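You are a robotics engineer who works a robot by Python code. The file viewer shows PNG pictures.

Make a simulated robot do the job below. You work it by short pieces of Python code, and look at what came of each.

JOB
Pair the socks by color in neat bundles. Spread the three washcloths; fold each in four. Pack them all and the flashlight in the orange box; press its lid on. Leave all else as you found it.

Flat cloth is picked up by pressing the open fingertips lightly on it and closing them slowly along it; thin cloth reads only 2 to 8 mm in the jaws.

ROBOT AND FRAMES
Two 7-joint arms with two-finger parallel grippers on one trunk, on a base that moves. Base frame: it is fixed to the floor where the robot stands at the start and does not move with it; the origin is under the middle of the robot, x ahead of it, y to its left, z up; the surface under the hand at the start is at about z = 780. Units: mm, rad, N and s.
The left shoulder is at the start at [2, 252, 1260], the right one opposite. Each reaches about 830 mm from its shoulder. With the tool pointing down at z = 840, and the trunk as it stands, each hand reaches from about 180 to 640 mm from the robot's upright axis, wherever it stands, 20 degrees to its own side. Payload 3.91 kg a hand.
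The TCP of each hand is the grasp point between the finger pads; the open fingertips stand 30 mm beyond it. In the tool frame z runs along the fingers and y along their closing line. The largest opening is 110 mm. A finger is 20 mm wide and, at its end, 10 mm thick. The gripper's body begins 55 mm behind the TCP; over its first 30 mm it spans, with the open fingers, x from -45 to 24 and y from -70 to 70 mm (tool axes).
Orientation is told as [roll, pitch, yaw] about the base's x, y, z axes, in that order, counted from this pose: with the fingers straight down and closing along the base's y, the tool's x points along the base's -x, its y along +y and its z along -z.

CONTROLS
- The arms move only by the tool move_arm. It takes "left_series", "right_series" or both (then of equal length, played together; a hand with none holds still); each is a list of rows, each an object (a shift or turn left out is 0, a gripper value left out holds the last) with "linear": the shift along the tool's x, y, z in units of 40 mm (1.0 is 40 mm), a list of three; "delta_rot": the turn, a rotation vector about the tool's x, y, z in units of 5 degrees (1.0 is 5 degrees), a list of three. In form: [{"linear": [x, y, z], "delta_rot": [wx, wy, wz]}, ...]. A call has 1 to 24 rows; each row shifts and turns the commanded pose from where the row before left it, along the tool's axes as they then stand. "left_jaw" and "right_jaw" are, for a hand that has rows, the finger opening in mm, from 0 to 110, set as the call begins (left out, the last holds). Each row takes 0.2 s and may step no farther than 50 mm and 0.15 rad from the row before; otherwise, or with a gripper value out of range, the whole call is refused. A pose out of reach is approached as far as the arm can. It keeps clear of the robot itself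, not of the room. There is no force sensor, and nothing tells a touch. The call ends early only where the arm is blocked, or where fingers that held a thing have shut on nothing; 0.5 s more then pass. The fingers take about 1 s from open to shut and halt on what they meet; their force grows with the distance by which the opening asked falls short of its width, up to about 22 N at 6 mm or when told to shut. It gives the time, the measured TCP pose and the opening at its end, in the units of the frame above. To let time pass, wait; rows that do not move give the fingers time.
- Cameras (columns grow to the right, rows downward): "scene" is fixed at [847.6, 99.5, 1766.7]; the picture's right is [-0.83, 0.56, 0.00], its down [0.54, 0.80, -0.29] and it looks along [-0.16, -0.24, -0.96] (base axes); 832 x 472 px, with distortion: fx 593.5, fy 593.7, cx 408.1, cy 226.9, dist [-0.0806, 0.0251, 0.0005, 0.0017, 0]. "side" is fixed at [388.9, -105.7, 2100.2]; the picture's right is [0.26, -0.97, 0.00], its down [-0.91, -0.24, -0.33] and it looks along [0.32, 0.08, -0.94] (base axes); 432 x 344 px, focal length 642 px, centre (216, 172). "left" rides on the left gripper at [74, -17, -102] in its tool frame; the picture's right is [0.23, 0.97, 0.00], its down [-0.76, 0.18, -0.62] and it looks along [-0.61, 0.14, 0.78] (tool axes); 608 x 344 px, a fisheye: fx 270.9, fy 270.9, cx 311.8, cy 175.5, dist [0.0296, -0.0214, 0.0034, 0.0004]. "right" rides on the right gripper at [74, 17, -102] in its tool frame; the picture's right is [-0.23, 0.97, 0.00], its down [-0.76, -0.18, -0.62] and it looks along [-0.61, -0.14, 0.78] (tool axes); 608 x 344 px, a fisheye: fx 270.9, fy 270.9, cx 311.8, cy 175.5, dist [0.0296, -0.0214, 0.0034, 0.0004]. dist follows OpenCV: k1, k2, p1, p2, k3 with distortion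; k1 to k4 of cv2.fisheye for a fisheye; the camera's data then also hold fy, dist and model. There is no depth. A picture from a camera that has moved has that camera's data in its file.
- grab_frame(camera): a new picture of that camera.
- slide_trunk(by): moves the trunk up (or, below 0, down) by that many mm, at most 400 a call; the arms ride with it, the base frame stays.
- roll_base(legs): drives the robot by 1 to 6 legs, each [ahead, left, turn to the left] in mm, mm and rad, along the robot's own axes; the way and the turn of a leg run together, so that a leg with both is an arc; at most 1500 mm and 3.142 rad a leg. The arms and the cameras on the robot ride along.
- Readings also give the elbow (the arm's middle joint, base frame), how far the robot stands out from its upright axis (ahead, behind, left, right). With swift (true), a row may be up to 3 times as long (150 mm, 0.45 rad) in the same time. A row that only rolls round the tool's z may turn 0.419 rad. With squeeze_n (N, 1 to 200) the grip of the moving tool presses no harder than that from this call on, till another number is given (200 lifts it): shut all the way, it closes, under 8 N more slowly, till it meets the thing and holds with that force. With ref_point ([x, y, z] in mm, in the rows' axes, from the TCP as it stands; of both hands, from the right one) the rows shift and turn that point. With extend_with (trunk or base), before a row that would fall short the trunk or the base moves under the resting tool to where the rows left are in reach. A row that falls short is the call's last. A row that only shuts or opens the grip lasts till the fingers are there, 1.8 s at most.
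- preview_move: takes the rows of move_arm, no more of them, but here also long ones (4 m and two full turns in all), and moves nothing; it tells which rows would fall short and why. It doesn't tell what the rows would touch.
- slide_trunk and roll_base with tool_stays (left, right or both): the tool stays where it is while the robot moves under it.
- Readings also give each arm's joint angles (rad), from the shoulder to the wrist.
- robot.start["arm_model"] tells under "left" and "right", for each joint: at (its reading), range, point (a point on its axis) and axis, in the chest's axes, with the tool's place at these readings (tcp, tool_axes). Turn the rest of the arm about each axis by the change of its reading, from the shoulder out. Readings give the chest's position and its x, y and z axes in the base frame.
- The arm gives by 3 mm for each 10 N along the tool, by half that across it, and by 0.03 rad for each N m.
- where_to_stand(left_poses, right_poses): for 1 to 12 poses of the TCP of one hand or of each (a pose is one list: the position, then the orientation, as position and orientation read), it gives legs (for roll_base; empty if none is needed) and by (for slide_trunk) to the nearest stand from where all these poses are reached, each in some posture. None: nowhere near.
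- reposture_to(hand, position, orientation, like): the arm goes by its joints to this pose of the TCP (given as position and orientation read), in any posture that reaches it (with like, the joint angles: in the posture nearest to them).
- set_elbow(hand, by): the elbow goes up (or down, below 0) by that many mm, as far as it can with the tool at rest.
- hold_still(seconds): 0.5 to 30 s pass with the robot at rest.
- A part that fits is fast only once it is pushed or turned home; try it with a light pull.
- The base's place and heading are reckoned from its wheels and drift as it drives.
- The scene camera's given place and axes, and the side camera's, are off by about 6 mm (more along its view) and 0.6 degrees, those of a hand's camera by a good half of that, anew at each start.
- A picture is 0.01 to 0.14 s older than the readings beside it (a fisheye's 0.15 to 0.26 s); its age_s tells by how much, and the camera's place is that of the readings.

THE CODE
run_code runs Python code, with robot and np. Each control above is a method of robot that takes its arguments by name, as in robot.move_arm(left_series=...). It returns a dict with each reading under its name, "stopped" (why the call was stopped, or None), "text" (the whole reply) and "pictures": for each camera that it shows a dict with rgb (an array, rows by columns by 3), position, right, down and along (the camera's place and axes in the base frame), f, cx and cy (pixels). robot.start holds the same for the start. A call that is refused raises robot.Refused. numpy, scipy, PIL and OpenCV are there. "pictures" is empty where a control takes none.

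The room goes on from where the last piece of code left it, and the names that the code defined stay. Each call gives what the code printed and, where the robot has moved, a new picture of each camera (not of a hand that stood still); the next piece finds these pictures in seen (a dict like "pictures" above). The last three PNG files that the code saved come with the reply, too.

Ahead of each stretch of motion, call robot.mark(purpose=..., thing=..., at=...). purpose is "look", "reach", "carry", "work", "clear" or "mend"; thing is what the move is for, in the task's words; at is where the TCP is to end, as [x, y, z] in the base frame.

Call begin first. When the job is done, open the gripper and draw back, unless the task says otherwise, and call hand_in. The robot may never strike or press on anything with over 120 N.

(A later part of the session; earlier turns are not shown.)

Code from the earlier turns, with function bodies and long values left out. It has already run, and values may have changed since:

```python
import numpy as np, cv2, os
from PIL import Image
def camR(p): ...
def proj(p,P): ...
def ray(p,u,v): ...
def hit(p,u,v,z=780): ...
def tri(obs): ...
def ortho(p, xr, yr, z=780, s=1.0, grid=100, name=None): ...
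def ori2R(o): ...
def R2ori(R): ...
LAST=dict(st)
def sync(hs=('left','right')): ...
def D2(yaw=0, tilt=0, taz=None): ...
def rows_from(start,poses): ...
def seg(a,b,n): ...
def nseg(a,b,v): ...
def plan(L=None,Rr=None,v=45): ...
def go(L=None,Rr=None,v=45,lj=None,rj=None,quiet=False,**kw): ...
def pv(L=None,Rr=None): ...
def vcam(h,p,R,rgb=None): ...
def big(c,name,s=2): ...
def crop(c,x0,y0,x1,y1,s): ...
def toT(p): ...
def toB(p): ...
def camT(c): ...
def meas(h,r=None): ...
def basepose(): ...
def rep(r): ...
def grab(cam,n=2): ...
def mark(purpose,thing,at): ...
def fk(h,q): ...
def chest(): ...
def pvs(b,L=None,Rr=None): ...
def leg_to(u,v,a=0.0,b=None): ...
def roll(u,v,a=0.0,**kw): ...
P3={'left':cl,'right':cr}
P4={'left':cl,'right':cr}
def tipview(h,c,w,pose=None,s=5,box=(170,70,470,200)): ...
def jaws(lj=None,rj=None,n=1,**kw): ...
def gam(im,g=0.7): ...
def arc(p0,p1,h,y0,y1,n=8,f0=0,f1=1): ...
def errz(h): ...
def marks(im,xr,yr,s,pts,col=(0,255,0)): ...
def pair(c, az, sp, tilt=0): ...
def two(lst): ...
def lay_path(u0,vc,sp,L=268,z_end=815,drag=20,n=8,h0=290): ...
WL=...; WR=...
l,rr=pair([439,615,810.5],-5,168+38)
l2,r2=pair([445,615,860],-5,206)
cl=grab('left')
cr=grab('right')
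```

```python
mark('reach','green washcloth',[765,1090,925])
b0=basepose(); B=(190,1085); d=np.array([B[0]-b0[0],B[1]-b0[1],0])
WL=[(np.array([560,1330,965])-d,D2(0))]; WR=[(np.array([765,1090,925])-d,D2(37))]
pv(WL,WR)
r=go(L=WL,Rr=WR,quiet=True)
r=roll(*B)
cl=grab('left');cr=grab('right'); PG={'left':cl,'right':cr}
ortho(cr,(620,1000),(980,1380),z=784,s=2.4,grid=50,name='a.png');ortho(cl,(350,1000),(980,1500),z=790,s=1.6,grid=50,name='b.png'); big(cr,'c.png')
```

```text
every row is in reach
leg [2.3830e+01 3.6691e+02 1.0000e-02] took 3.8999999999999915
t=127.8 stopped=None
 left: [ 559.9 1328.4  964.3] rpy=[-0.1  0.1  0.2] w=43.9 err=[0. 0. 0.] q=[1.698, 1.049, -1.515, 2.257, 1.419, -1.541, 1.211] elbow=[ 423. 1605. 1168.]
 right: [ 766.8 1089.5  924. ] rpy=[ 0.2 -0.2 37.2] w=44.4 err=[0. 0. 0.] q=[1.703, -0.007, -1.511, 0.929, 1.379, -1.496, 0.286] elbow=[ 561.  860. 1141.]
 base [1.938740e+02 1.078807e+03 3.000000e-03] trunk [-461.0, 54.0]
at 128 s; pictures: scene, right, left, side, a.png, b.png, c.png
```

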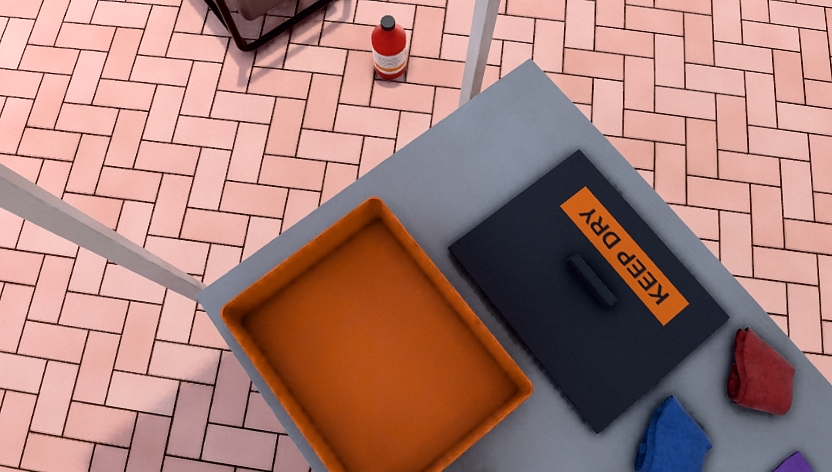

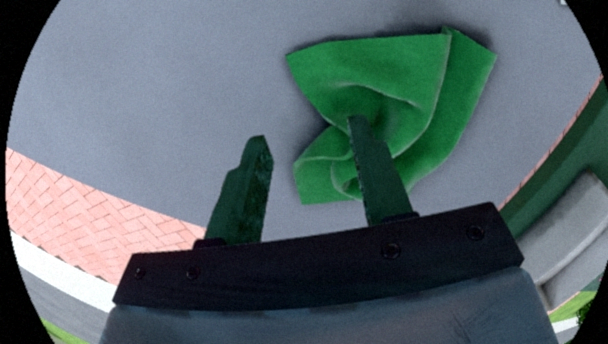

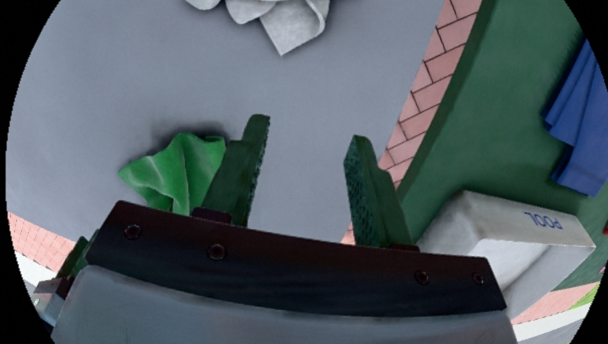

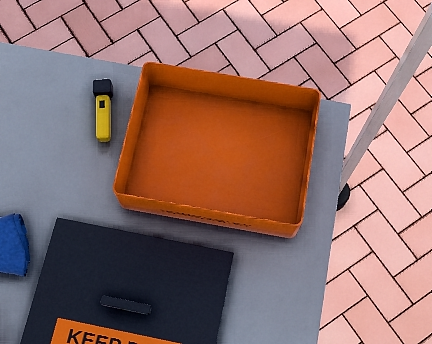

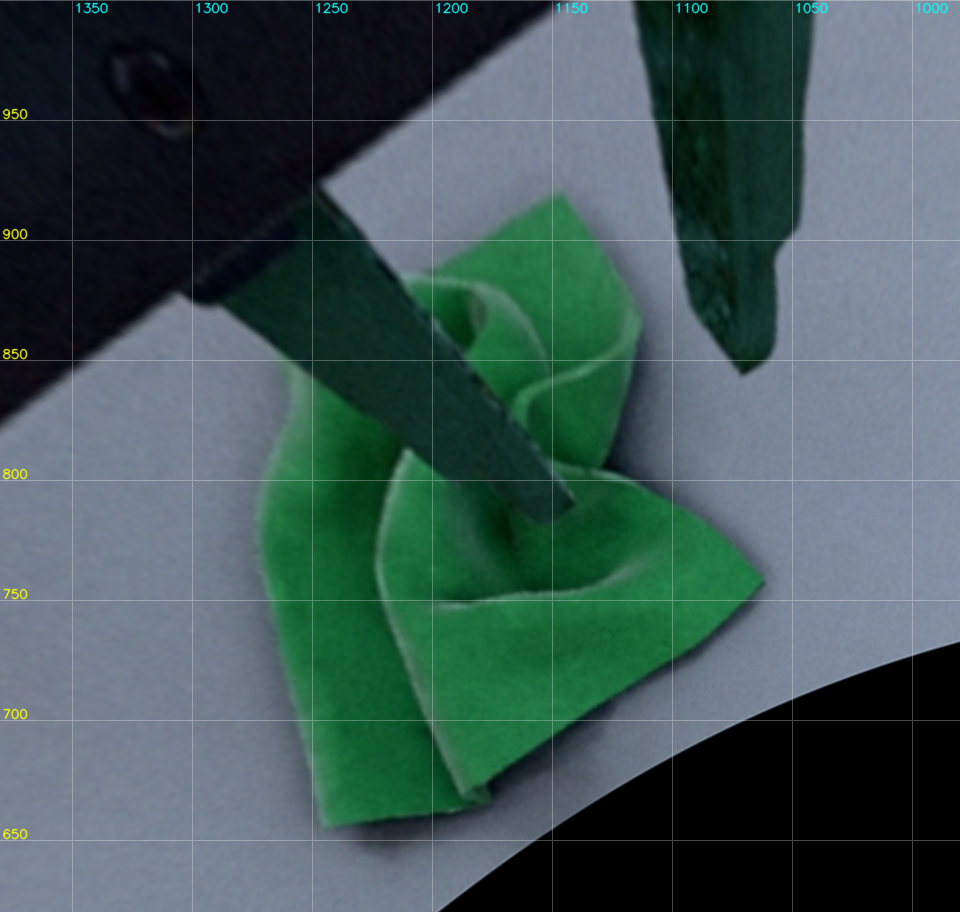

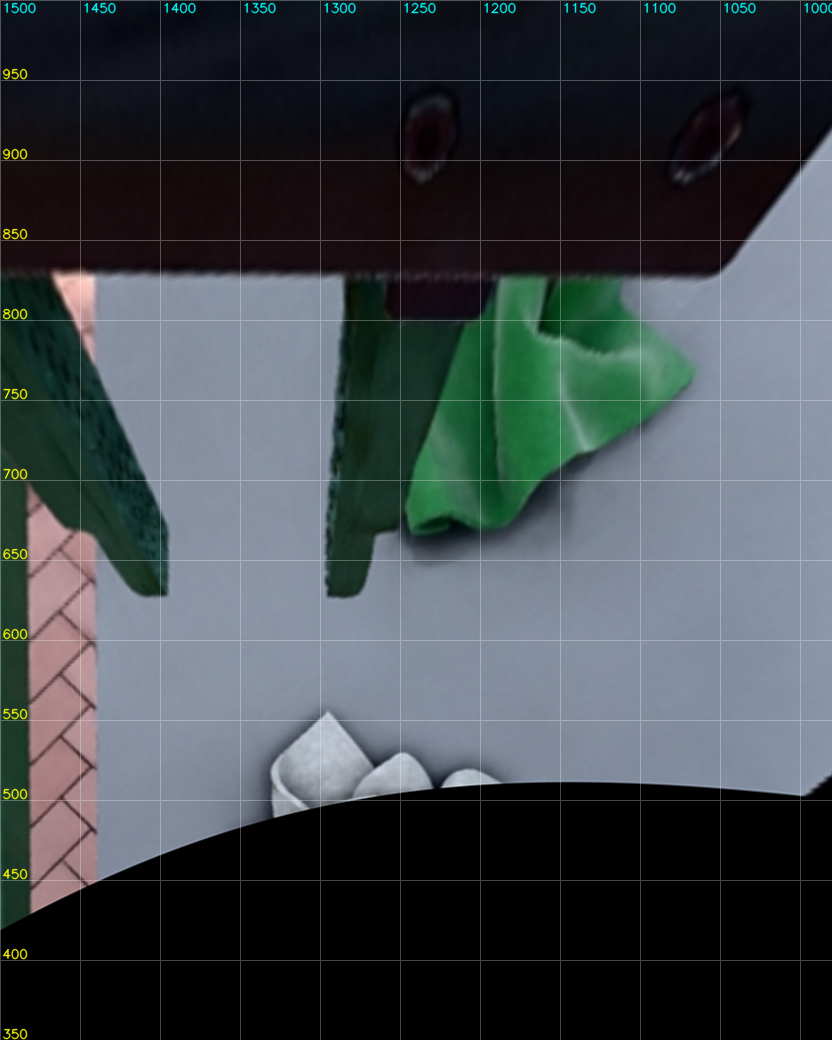

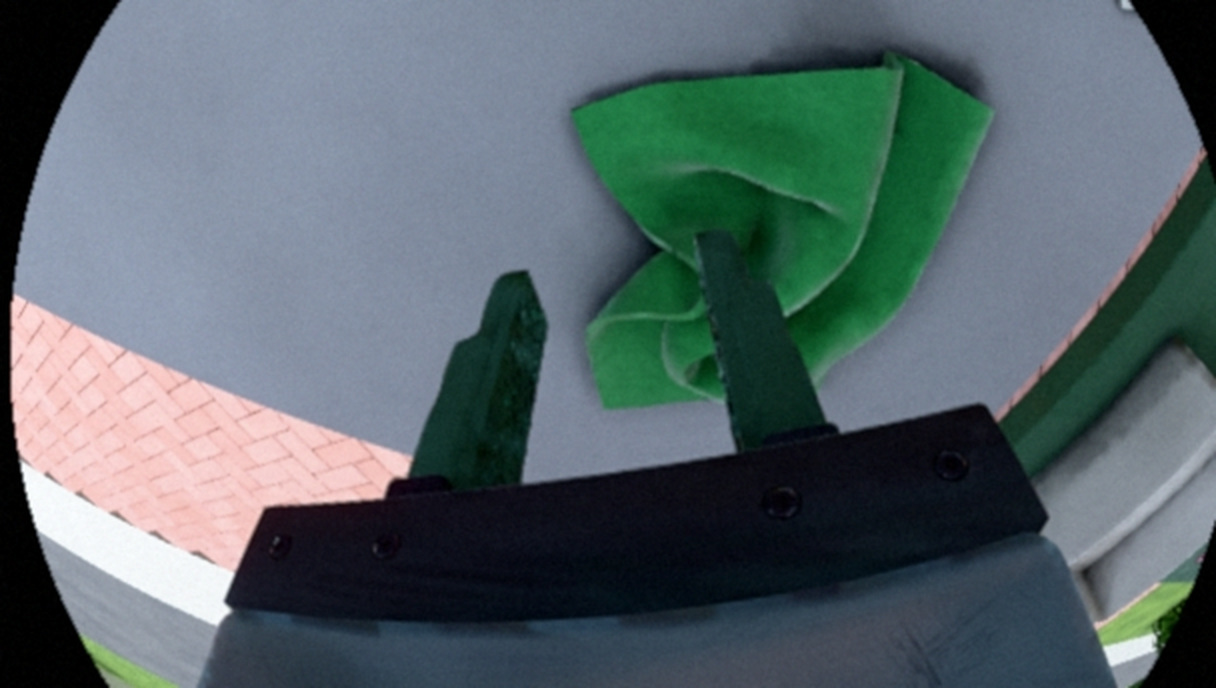

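```python
G=np.array([745,1097,0.])
r=go(Rr=[(G+[0,0,830],D2(38)),(G+[0,0,816],None),(G+[0,0,805.5],None)],v=[30,14,6])
cr=grab('right'); big(cr,'a.png')
if errz('right')>1.3:
    r=jaws(rj=0)
cr=grab('right'); big(cr,'b.png')
```

```text
t=129.6 stopped=None
 left: [ 559.1 1329.   964.5] rpy=[-0.1  0.   0.2] w=43.9 err=[-0.8  0.6  0.2] q=[1.696, 1.049, -1.517, 2.257, 1.417, -1.539, 1.211] elbow=[ 423. 1605. 1168.]
 right: [ 745.3 1097.8  808.9] rpy=[-0.3 -0.2 37.9] w=44.4 err=[0.3 0.8 3.4] q=[1.511, -0.072, -1.562, 0.801, 1.257, -1.328, 0.248] elbow=[ 540.  883. 1080.]
 base [1.938910e+02 1.079107e+03 3.000000e-03] trunk [-461.0, 54.0]
t=134.8 stopped=None
 left: [ 559.3 1329.1  964.4] rpy=[-0.1  0.   0.2] w=43.9 err=[-0.6  0.7  0.1] q=[1.698, 1.049, -1.515, 2.257, 1.419, -1.541, 1.211] elbow=[ 423. 1605. 1168.]
 right: [ 745.  1098.5  809.1] rpy=[-0.2 -0.1 37.9] w=7.4 err=[-0.   1.5  3.6] q=[1.511, -0.073, -1.56, 0.801, 1.257, -1.332, 0.25] elbow=[ 540.  883. 1080.]
 base [1.938910e+02 1.079107e+03 3.000000e-03] trunk [-461.0, 54.0]
at 135 s; pictures: scene, right, side, a.png, b.png
```

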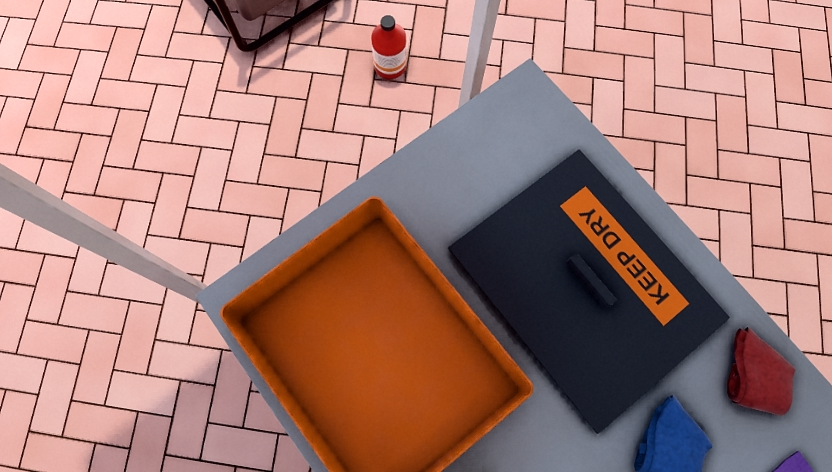

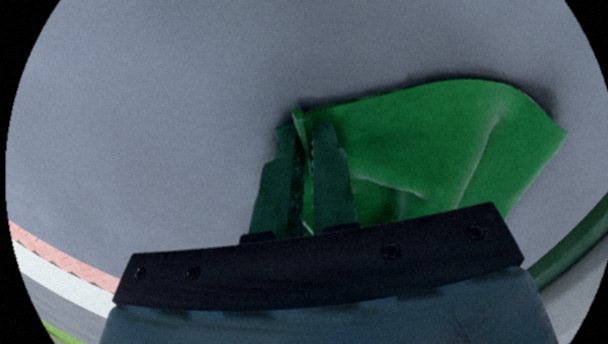

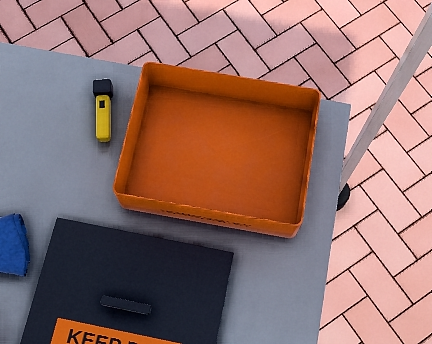

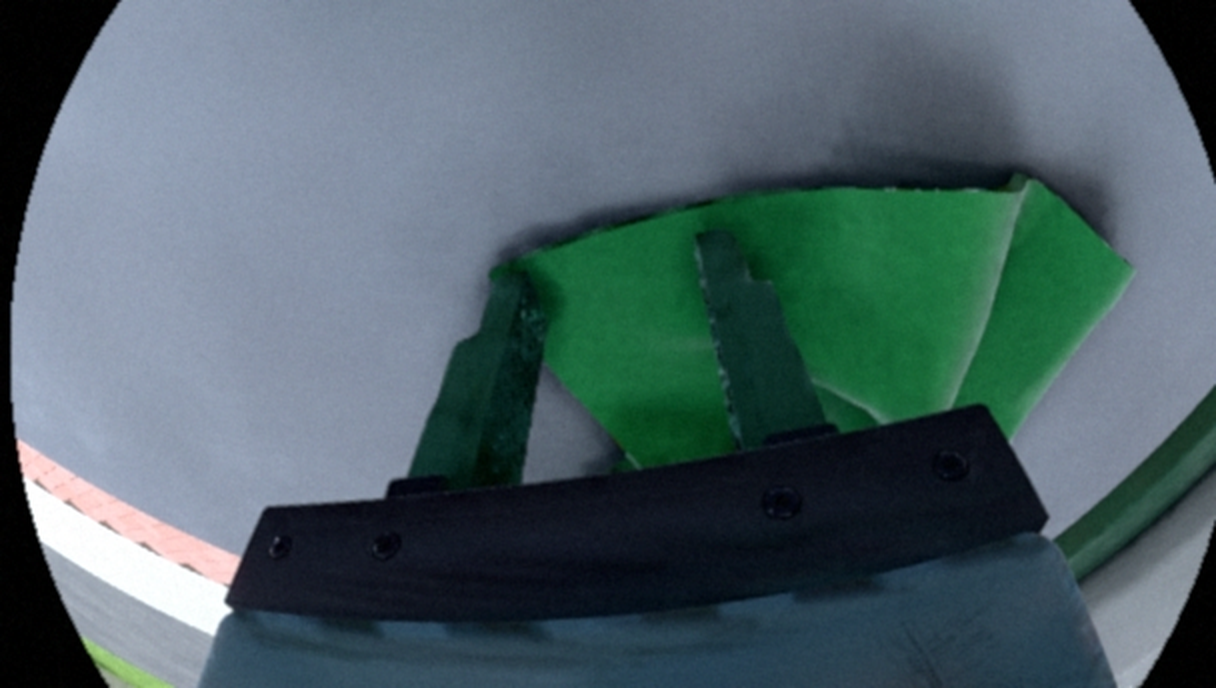

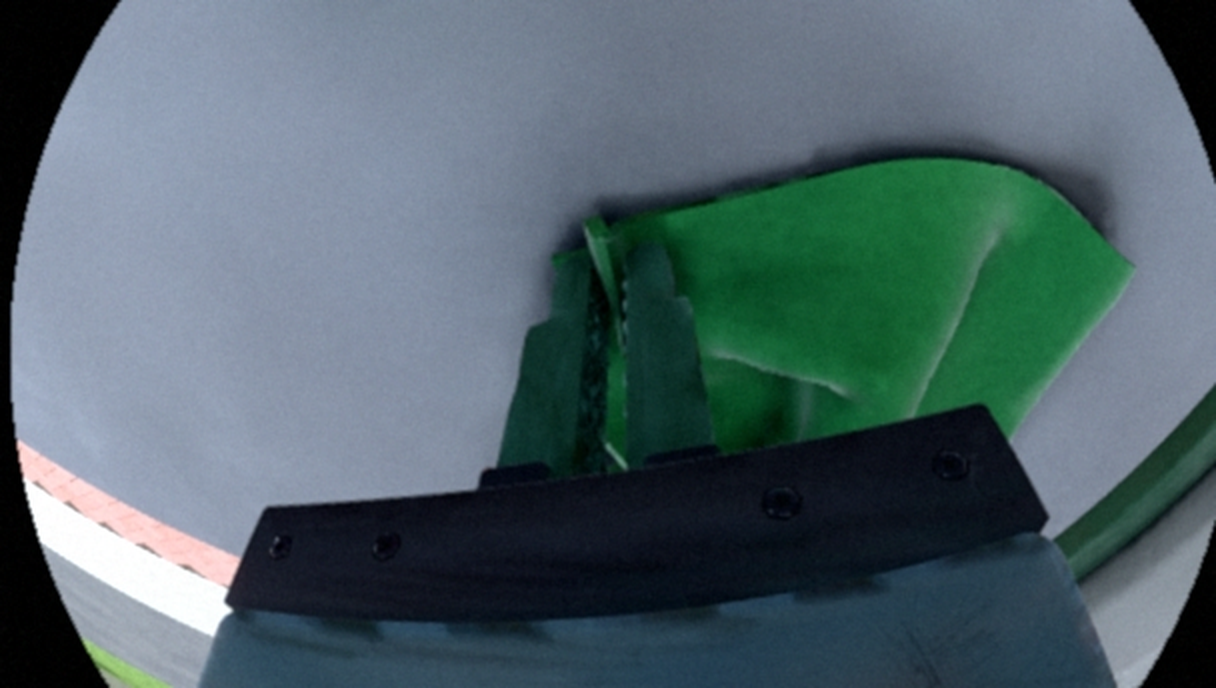

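```python
mark('work','green washcloth',[680,850,835])
WR=[([743,1092,822],None),([715,980,838],D2(33)),([680,850,835],D2(30))]
WL=[([559,1329,964],None),([565,1220,950],D2(14)),([570,1085,930],D2(28))]
pv(WL,WR)
r=go(L=WL,Rr=WR,v=[12,30,30])
cl=grab('left');cr=grab('right')
ortho(cl,(450,950),(780,1280),z=784,s=2,grid=50,name='a.png'); big(cl,'b.png'); big(cr,'c.png')
```

```text
every row is in reach
t=137.6 stopped=None
 left: [ 569.9 1086.6  930. ] rpy=[ 0.2  0.1 28. ] w=43.9 err=[-0.1  1.6 -0. ] q=[1.621, 0.272, -1.536, 1.887, 1.306, -1.618, 2.091] elbow=[ 551. 1394. 1115.]
 right: [679.6 851.5 835.4] rpy=[-0.2  0.  30.1] w=7.0 err=[-0.4  1.5  0.4] q=[1.534, 0.737, -1.592, 1.648, 1.269, -1.33, 0.426] elbow=[ 484.  627. 1108.]
 base [1.938960e+02 1.079207e+03 3.000000e-03] trunk [-461.0, 54.0]
at 138 s; pictures: scene, right, left, side, a.png, b.png, c.png
```

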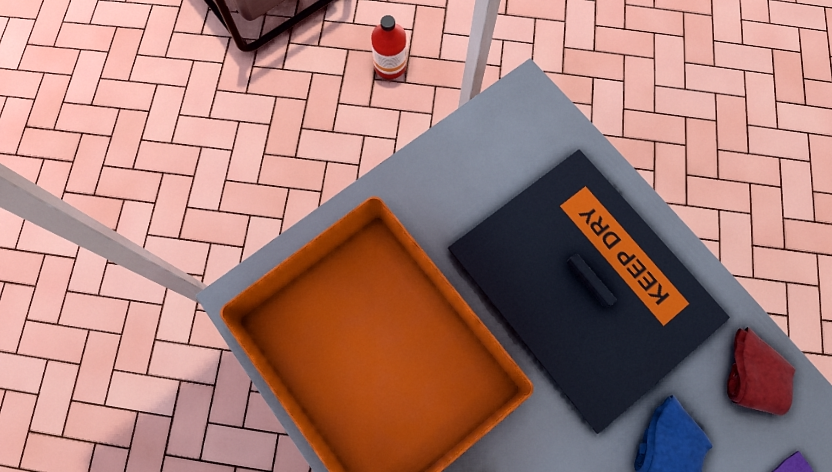

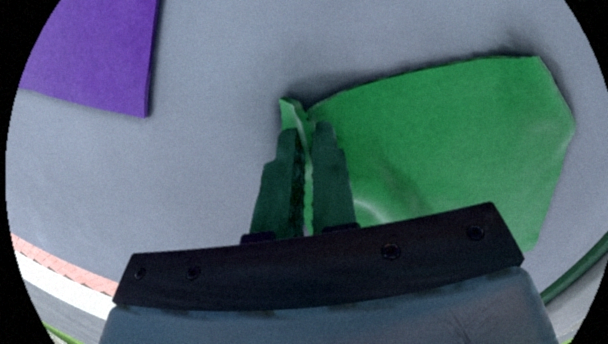

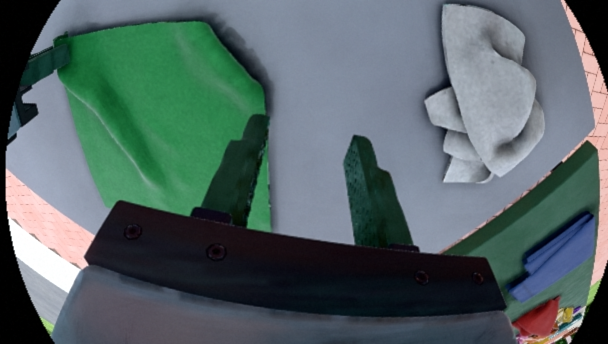

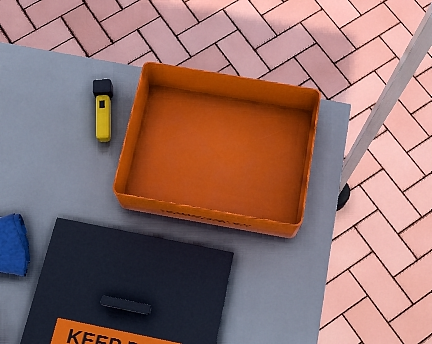

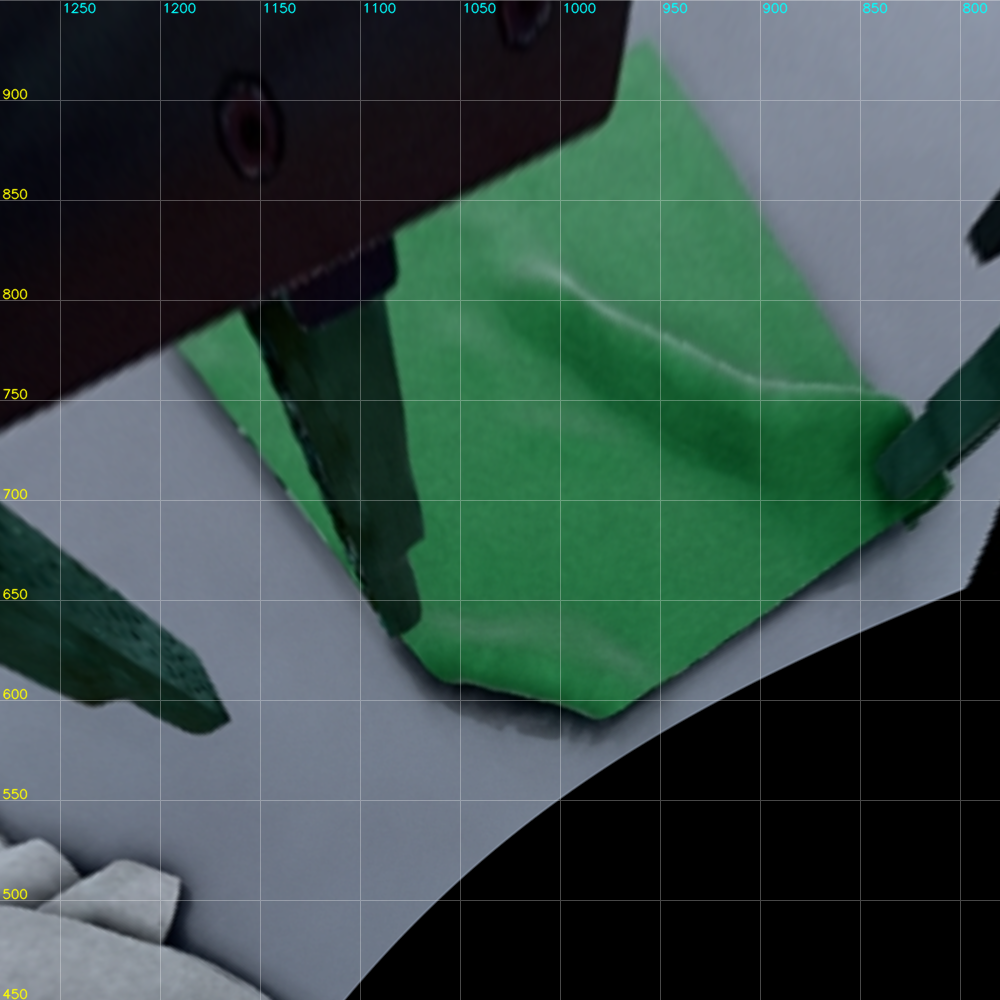

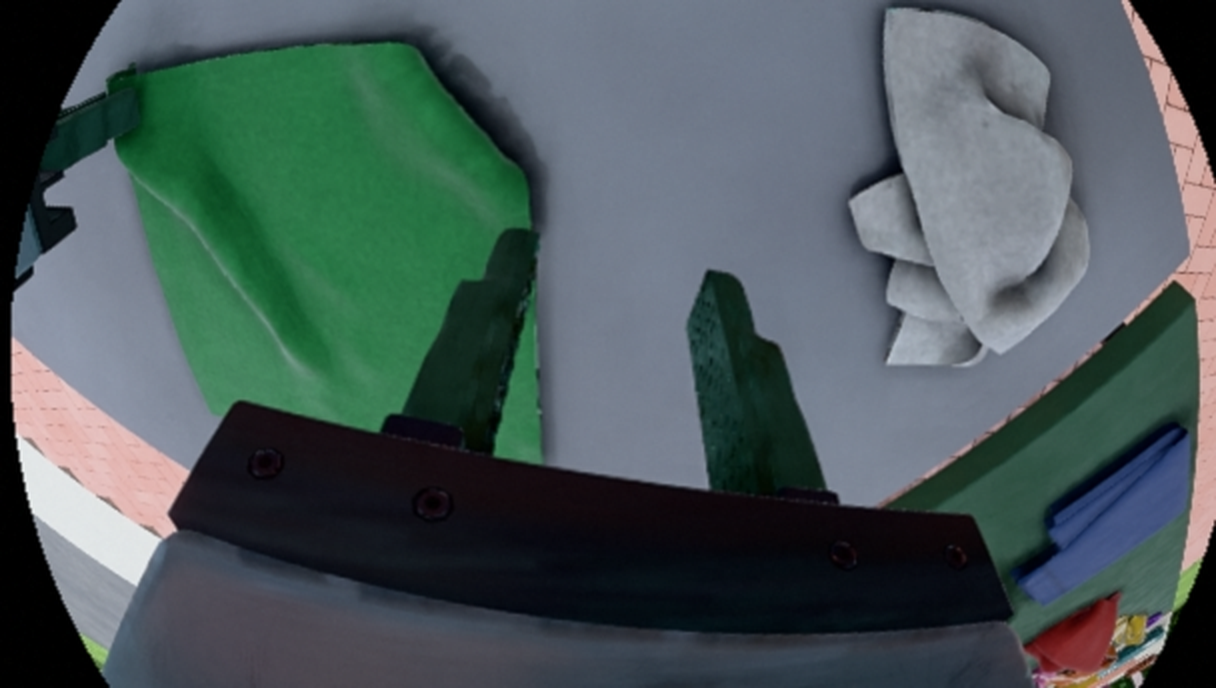

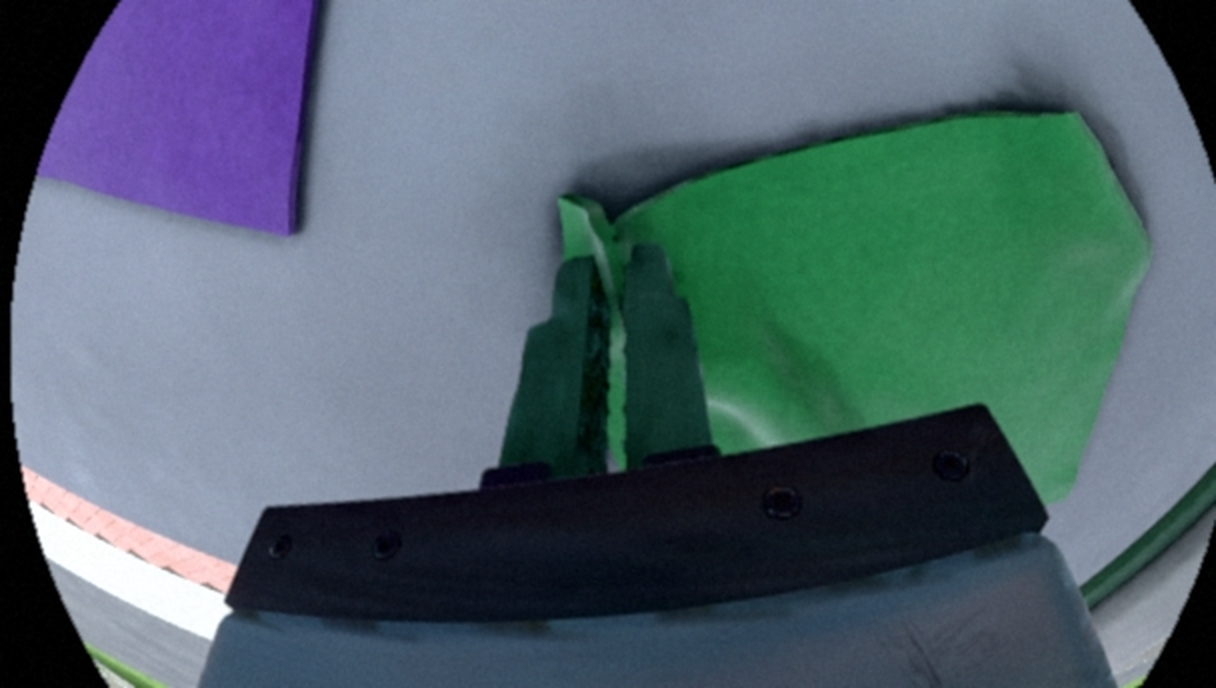

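```python
mark('work','green washcloth',[760,775,850])
WR=[([760,775,852],D2(40))]
WL=[([625,1010,920],D2(38))]
pv(WL,WR)
r=go(L=WL,Rr=WR,v=22)
cl=grab('left');cr=grab('right')
ortho(cl,(500,950),(720,1220),z=784,s=2,grid=50,name='a.png'); big(cl,'b.png'); big(cr,'c.png')
```

```text
every row is in reach
t=139.3 stopped=None
 left: [ 624.8 1010.3  919.5] rpy=[ 0.2  0.1 38. ] w=43.9 err=[-0.2  0.3 -0.5] q=[1.621, 0.024, -1.524, 1.47, 1.293, -1.583, 2.1] elbow=[ 556. 1310. 1114.]
 right: [759.5 775.3 852.1] rpy=[ 0.1  0.2 39.7] w=7.0 err=[-0.5  0.3  0.1] q=[1.58, 0.698, -1.536, 1.262, 1.386, -1.339, -0.112] elbow=[ 495.  638. 1119.]
 base [1.938910e+02 1.079107e+03 3.000000e-03] trunk [-461.0, 54.0]
at 139 s; pictures: scene, right, left, side, a.png, b.png, c.png
```

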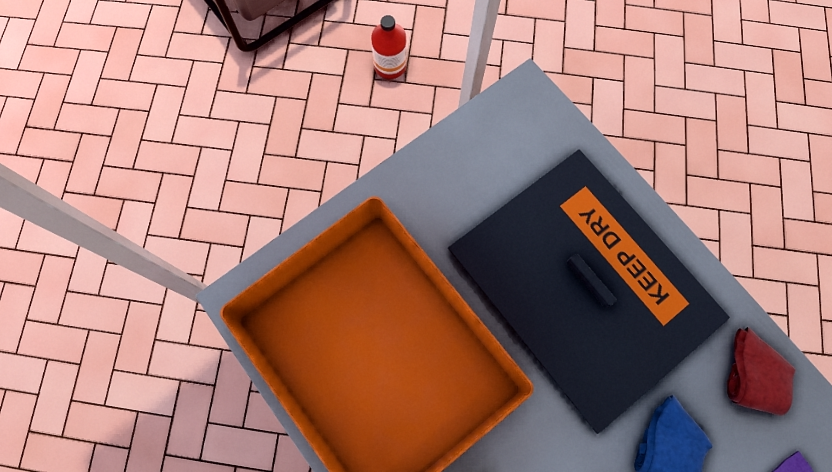

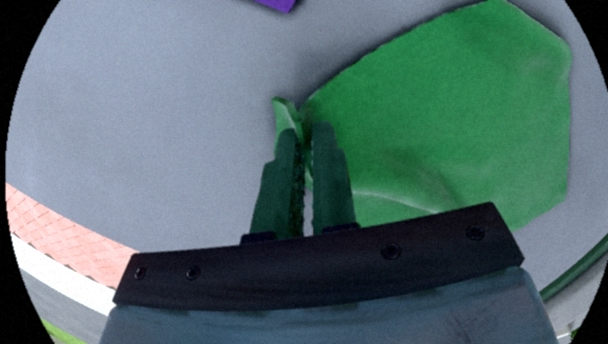

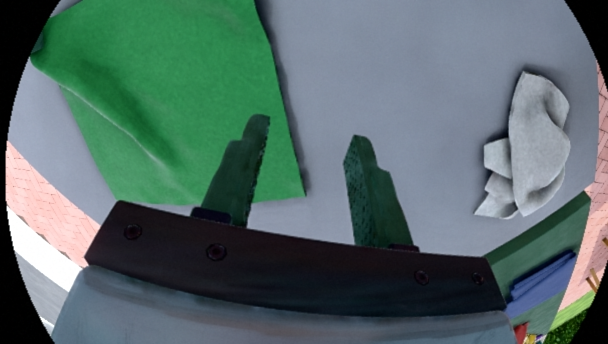

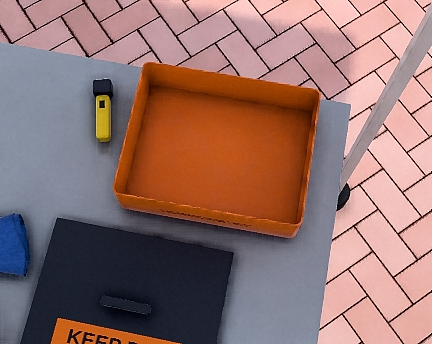

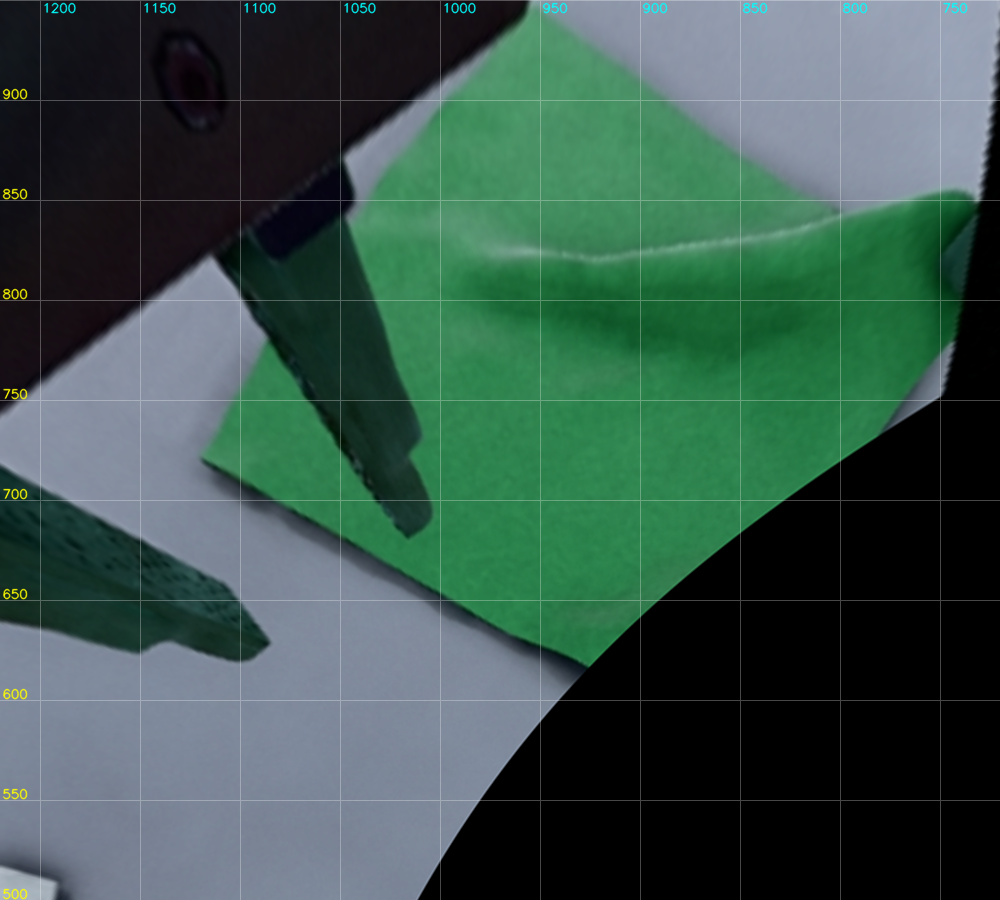

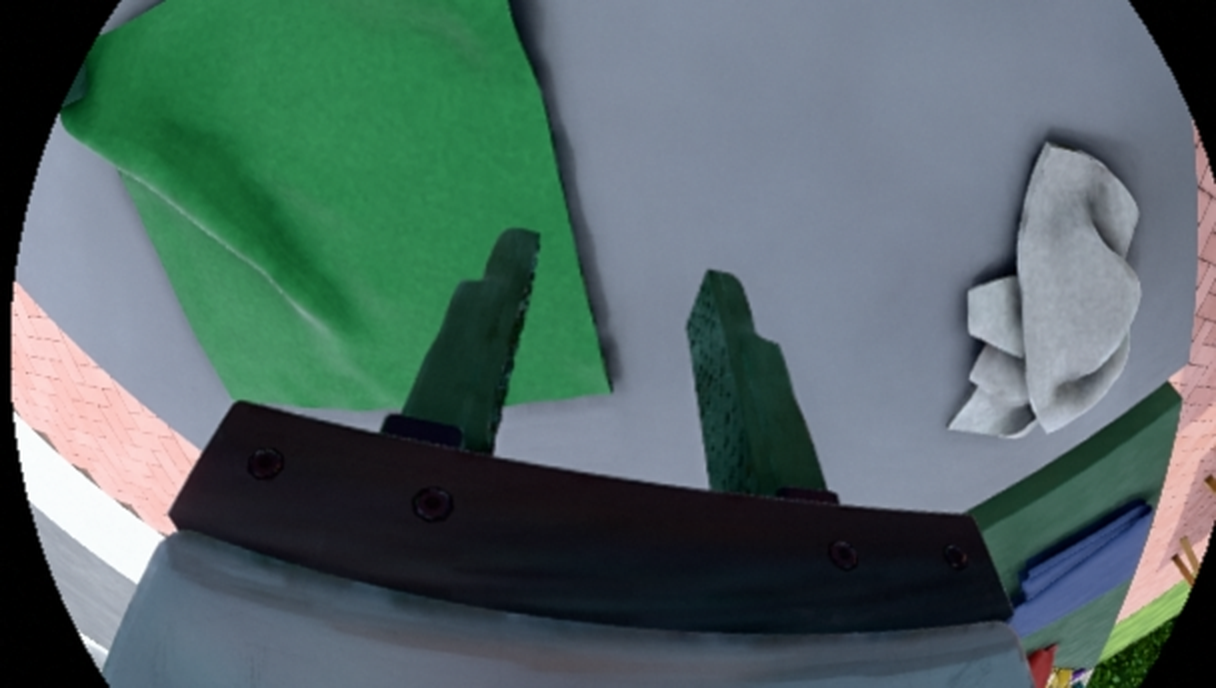

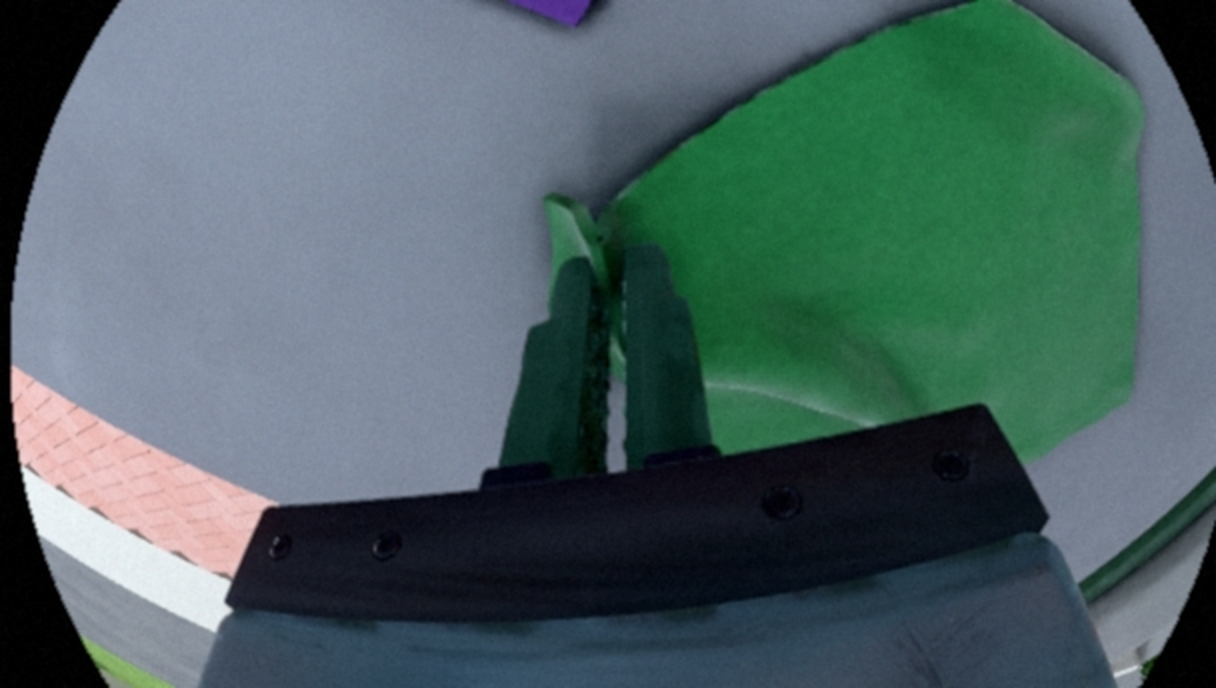

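```python
print('purple corner',hit(cr,290,12,783).round(), 'G3',hit(cl,305.5,196,784).round())
mark('mend','green washcloth',[735,1088,890])
r=go(Rr=[([762,778,828],None)],v=14,quiet=True)
WR=[([762,778,832],None),([760,782,880],None),([745,930,915],D2(-25)),([735,1085,895],D2(-90))]
WL=[([625,1015,922],None),([622,1090,935],D2(25)),([615,1250,950],D2(-10)),([620,1340,950],D2(-40))]
pv(WL,WR);
```

```text
purple corner [707. 736. 783.] G3 [ 721. 1120.  784.]
every row is in reach
at 140 s; pictures: scene, right, side
```

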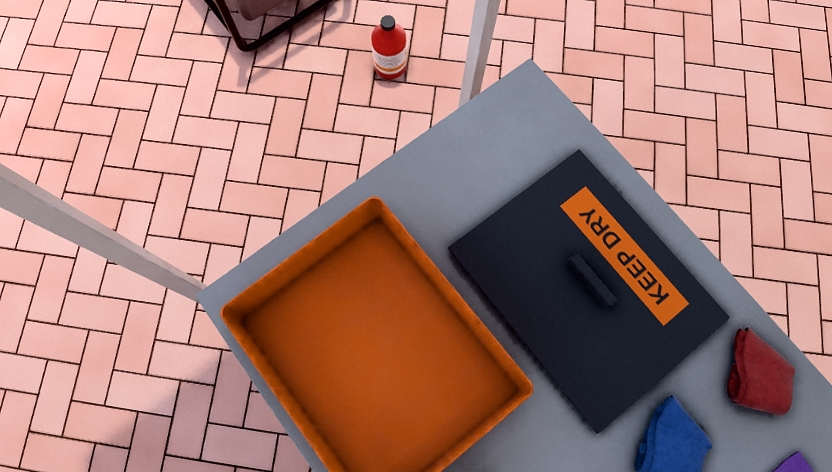

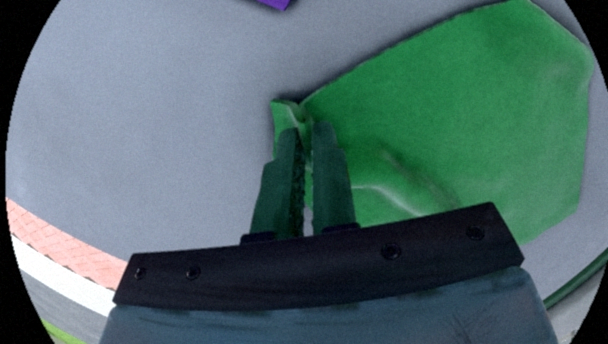

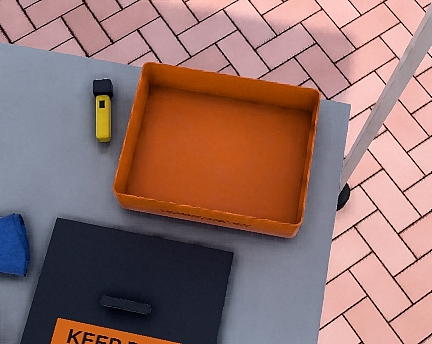

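```python
WR=[([762,778,830],None),([760,782,880],None),([745,930,905],D2(50)),([732,1086,885],D2(58))]
WL=[([625,1015,922],None),([622,1090,935],D2(25)),([625,1230,945],D2(-10)),([640,1330,945],D2(-40))]
pv(WL,WR)
r=go(L=WL,Rr=WR,v=[20,28,42,42],rj=44)
cl=grab('left');cr=grab('right')
ortho(cr,(620,900),(950,1250),z=783,s=3,grid=50,name='a.png'); ortho(cl,(500,1000),(700,1250),z=783,s=1.7,grid=50,name='b.png');
```

```text
every row is in reach
t=143.3 stopped=None
 left: [ 639.2 1330.8  944.6] rpy=[  0.   -0.1 -40.3] w=43.9 err=[-0.8  0.8 -0.4] q=[1.717, 0.918, -1.557, 1.946, 1.419, -1.489, 0.332] elbow=[ 458. 1579. 1164.]
 right: [ 732.  1086.6  885.3] rpy=[ 0.1 -0.1 57.9] w=43.9 err=[-0.   0.6  0.3] q=[1.653, 0.07, -1.581, 1.117, 1.361, -1.438, 0.051] elbow=[ 558.  835. 1122.]
 base [1.938960e+02 1.079207e+03 3.000000e-03] trunk [-461.0, 54.0]
at 143 s; pictures: scene, right, left, side, a.png, b.png
```

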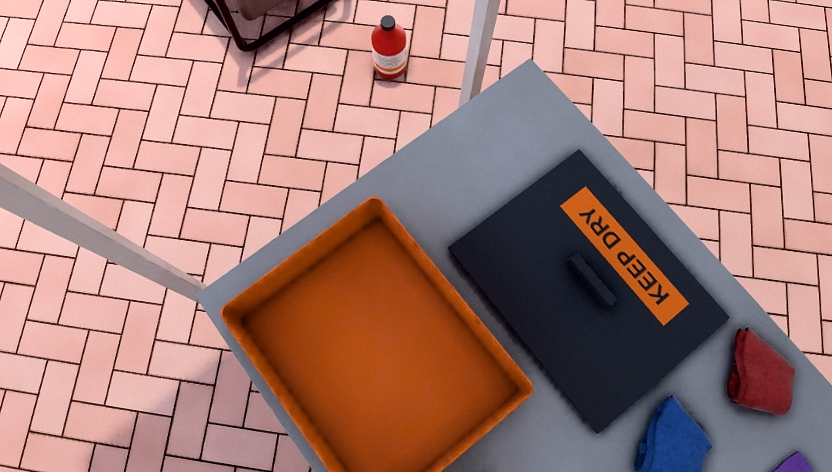

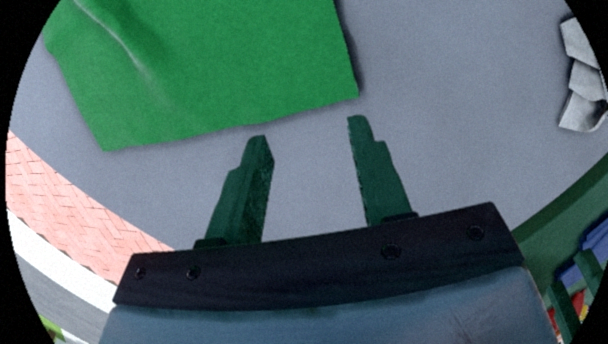

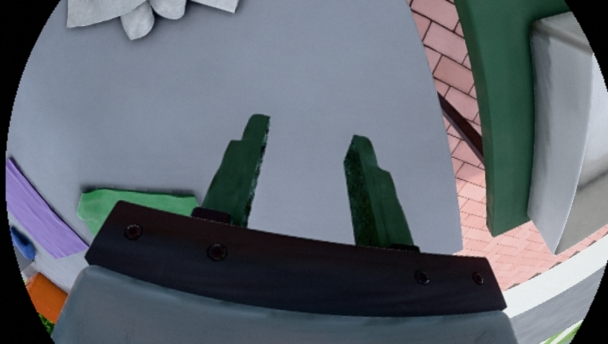

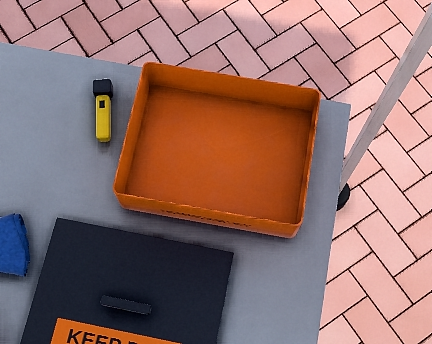

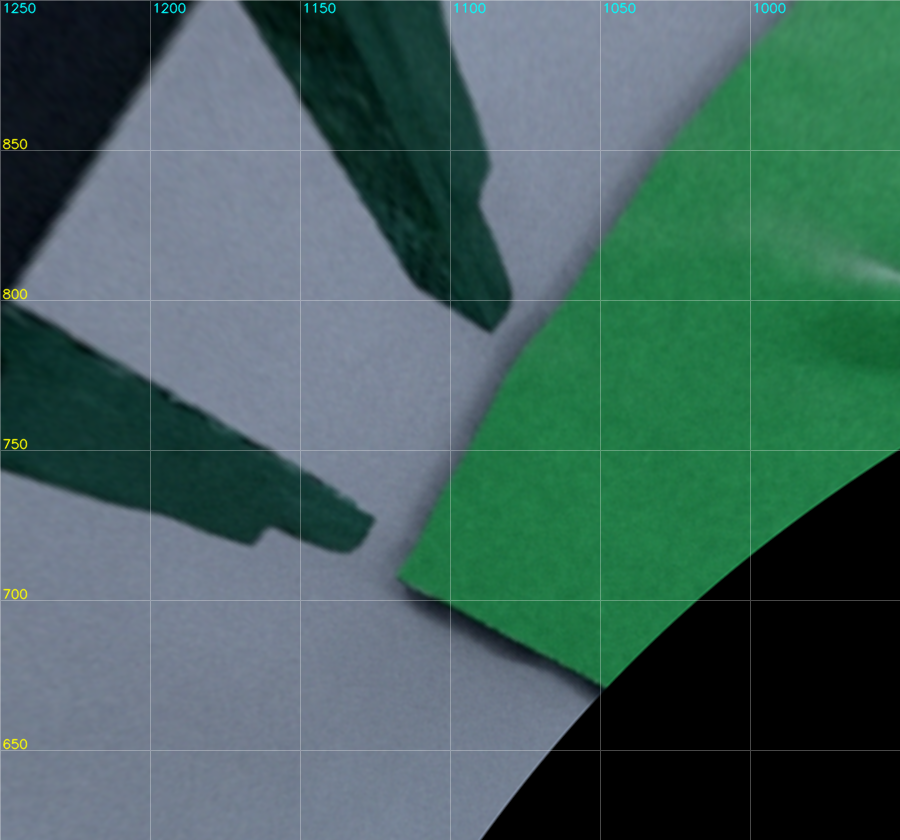

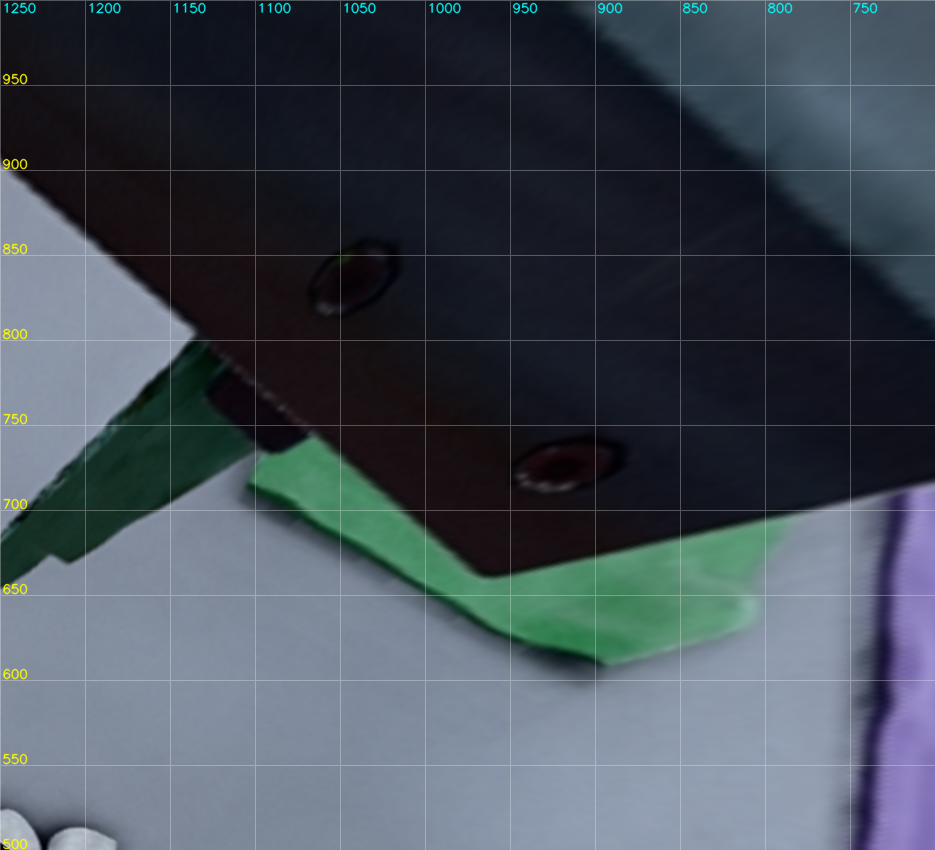

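```python
G=np.array([727,1089,0.])
mark('reach','green washcloth',G+[0,0,806])
r=go(Rr=[(G+[0,0,817],D2(62)),(G+[0,0,805.5],None)],v=[30,6],quiet=True); print(errz('right'))
if errz('right')>1.3:
    r=jaws(rj=0)
    if LAST['right_grip_width']>2.5:
        mark('work','green washcloth',[490,1050,822])
        WR=[(G+[-5,0,819],None),([600,1075,822],D2(90)),([490,1050,822],D2(115))]
        WL=[([640,1330,945],None),([670,1250,935],D2(-55)),([705,1150,910],D2(-65))]
        pv(WL,WR)
        r=go(L=WL,Rr=WR,v=[12,28,28])
cl=grab('left');cr=grab('right')
ortho(cl,(400,900),(750,1250),z=783,s=2,grid=50,name='a.png');
```

```text
3.199999999999932
t=149.9 stopped=None
 left: [ 639.5 1330.5  944.9] rpy=[  0.1   0.  -40.2] w=43.9 err=[-0.5  0.5 -0.1] q=[1.717, 0.916, -1.557, 1.944, 1.417, -1.491, 0.333] elbow=[ 458. 1579. 1164.]
 right: [ 727.2 1089.6  809. ] rpy=[-0.3  0.1 61.8] w=7.4 err=[0.2 0.6 3.5] q=[1.541, 0.007, -1.644, 0.97, 1.304, -1.312, -0.066] elbow=[ 546.  856. 1085.]
 base [1.938910e+02 1.079107e+03 3.000000e-03] trunk [-461.0, 54.0]
every row is in reach
t=152.9 stopped=None
 left: [ 704.6 1151.3  909.7] rpy=[ -0.1   0.  -64.7] w=43.9 err=[-0.4  1.3 -0.3] q=[1.691, 0.344, -1.587, 1.473, 1.384, -1.466, 0.01] elbow=[ 552. 1416. 1137.]
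 right: [ 490.4 1050.3  822.2] rpy=[  0.    0.2 114.9] w=4.3 err=[0.4 0.3 0.2] q=[1.564, 0.305, -1.881, 2.03, 1.091, -1.368, -0.18] elbow=[ 540.  755. 1088.]
 base [1.938910e+02 1.079107e+03 3.000000e-03] trunk [-461.0, 54.0]
at 153 s; pictures: scene, right, left, side, a.png
```

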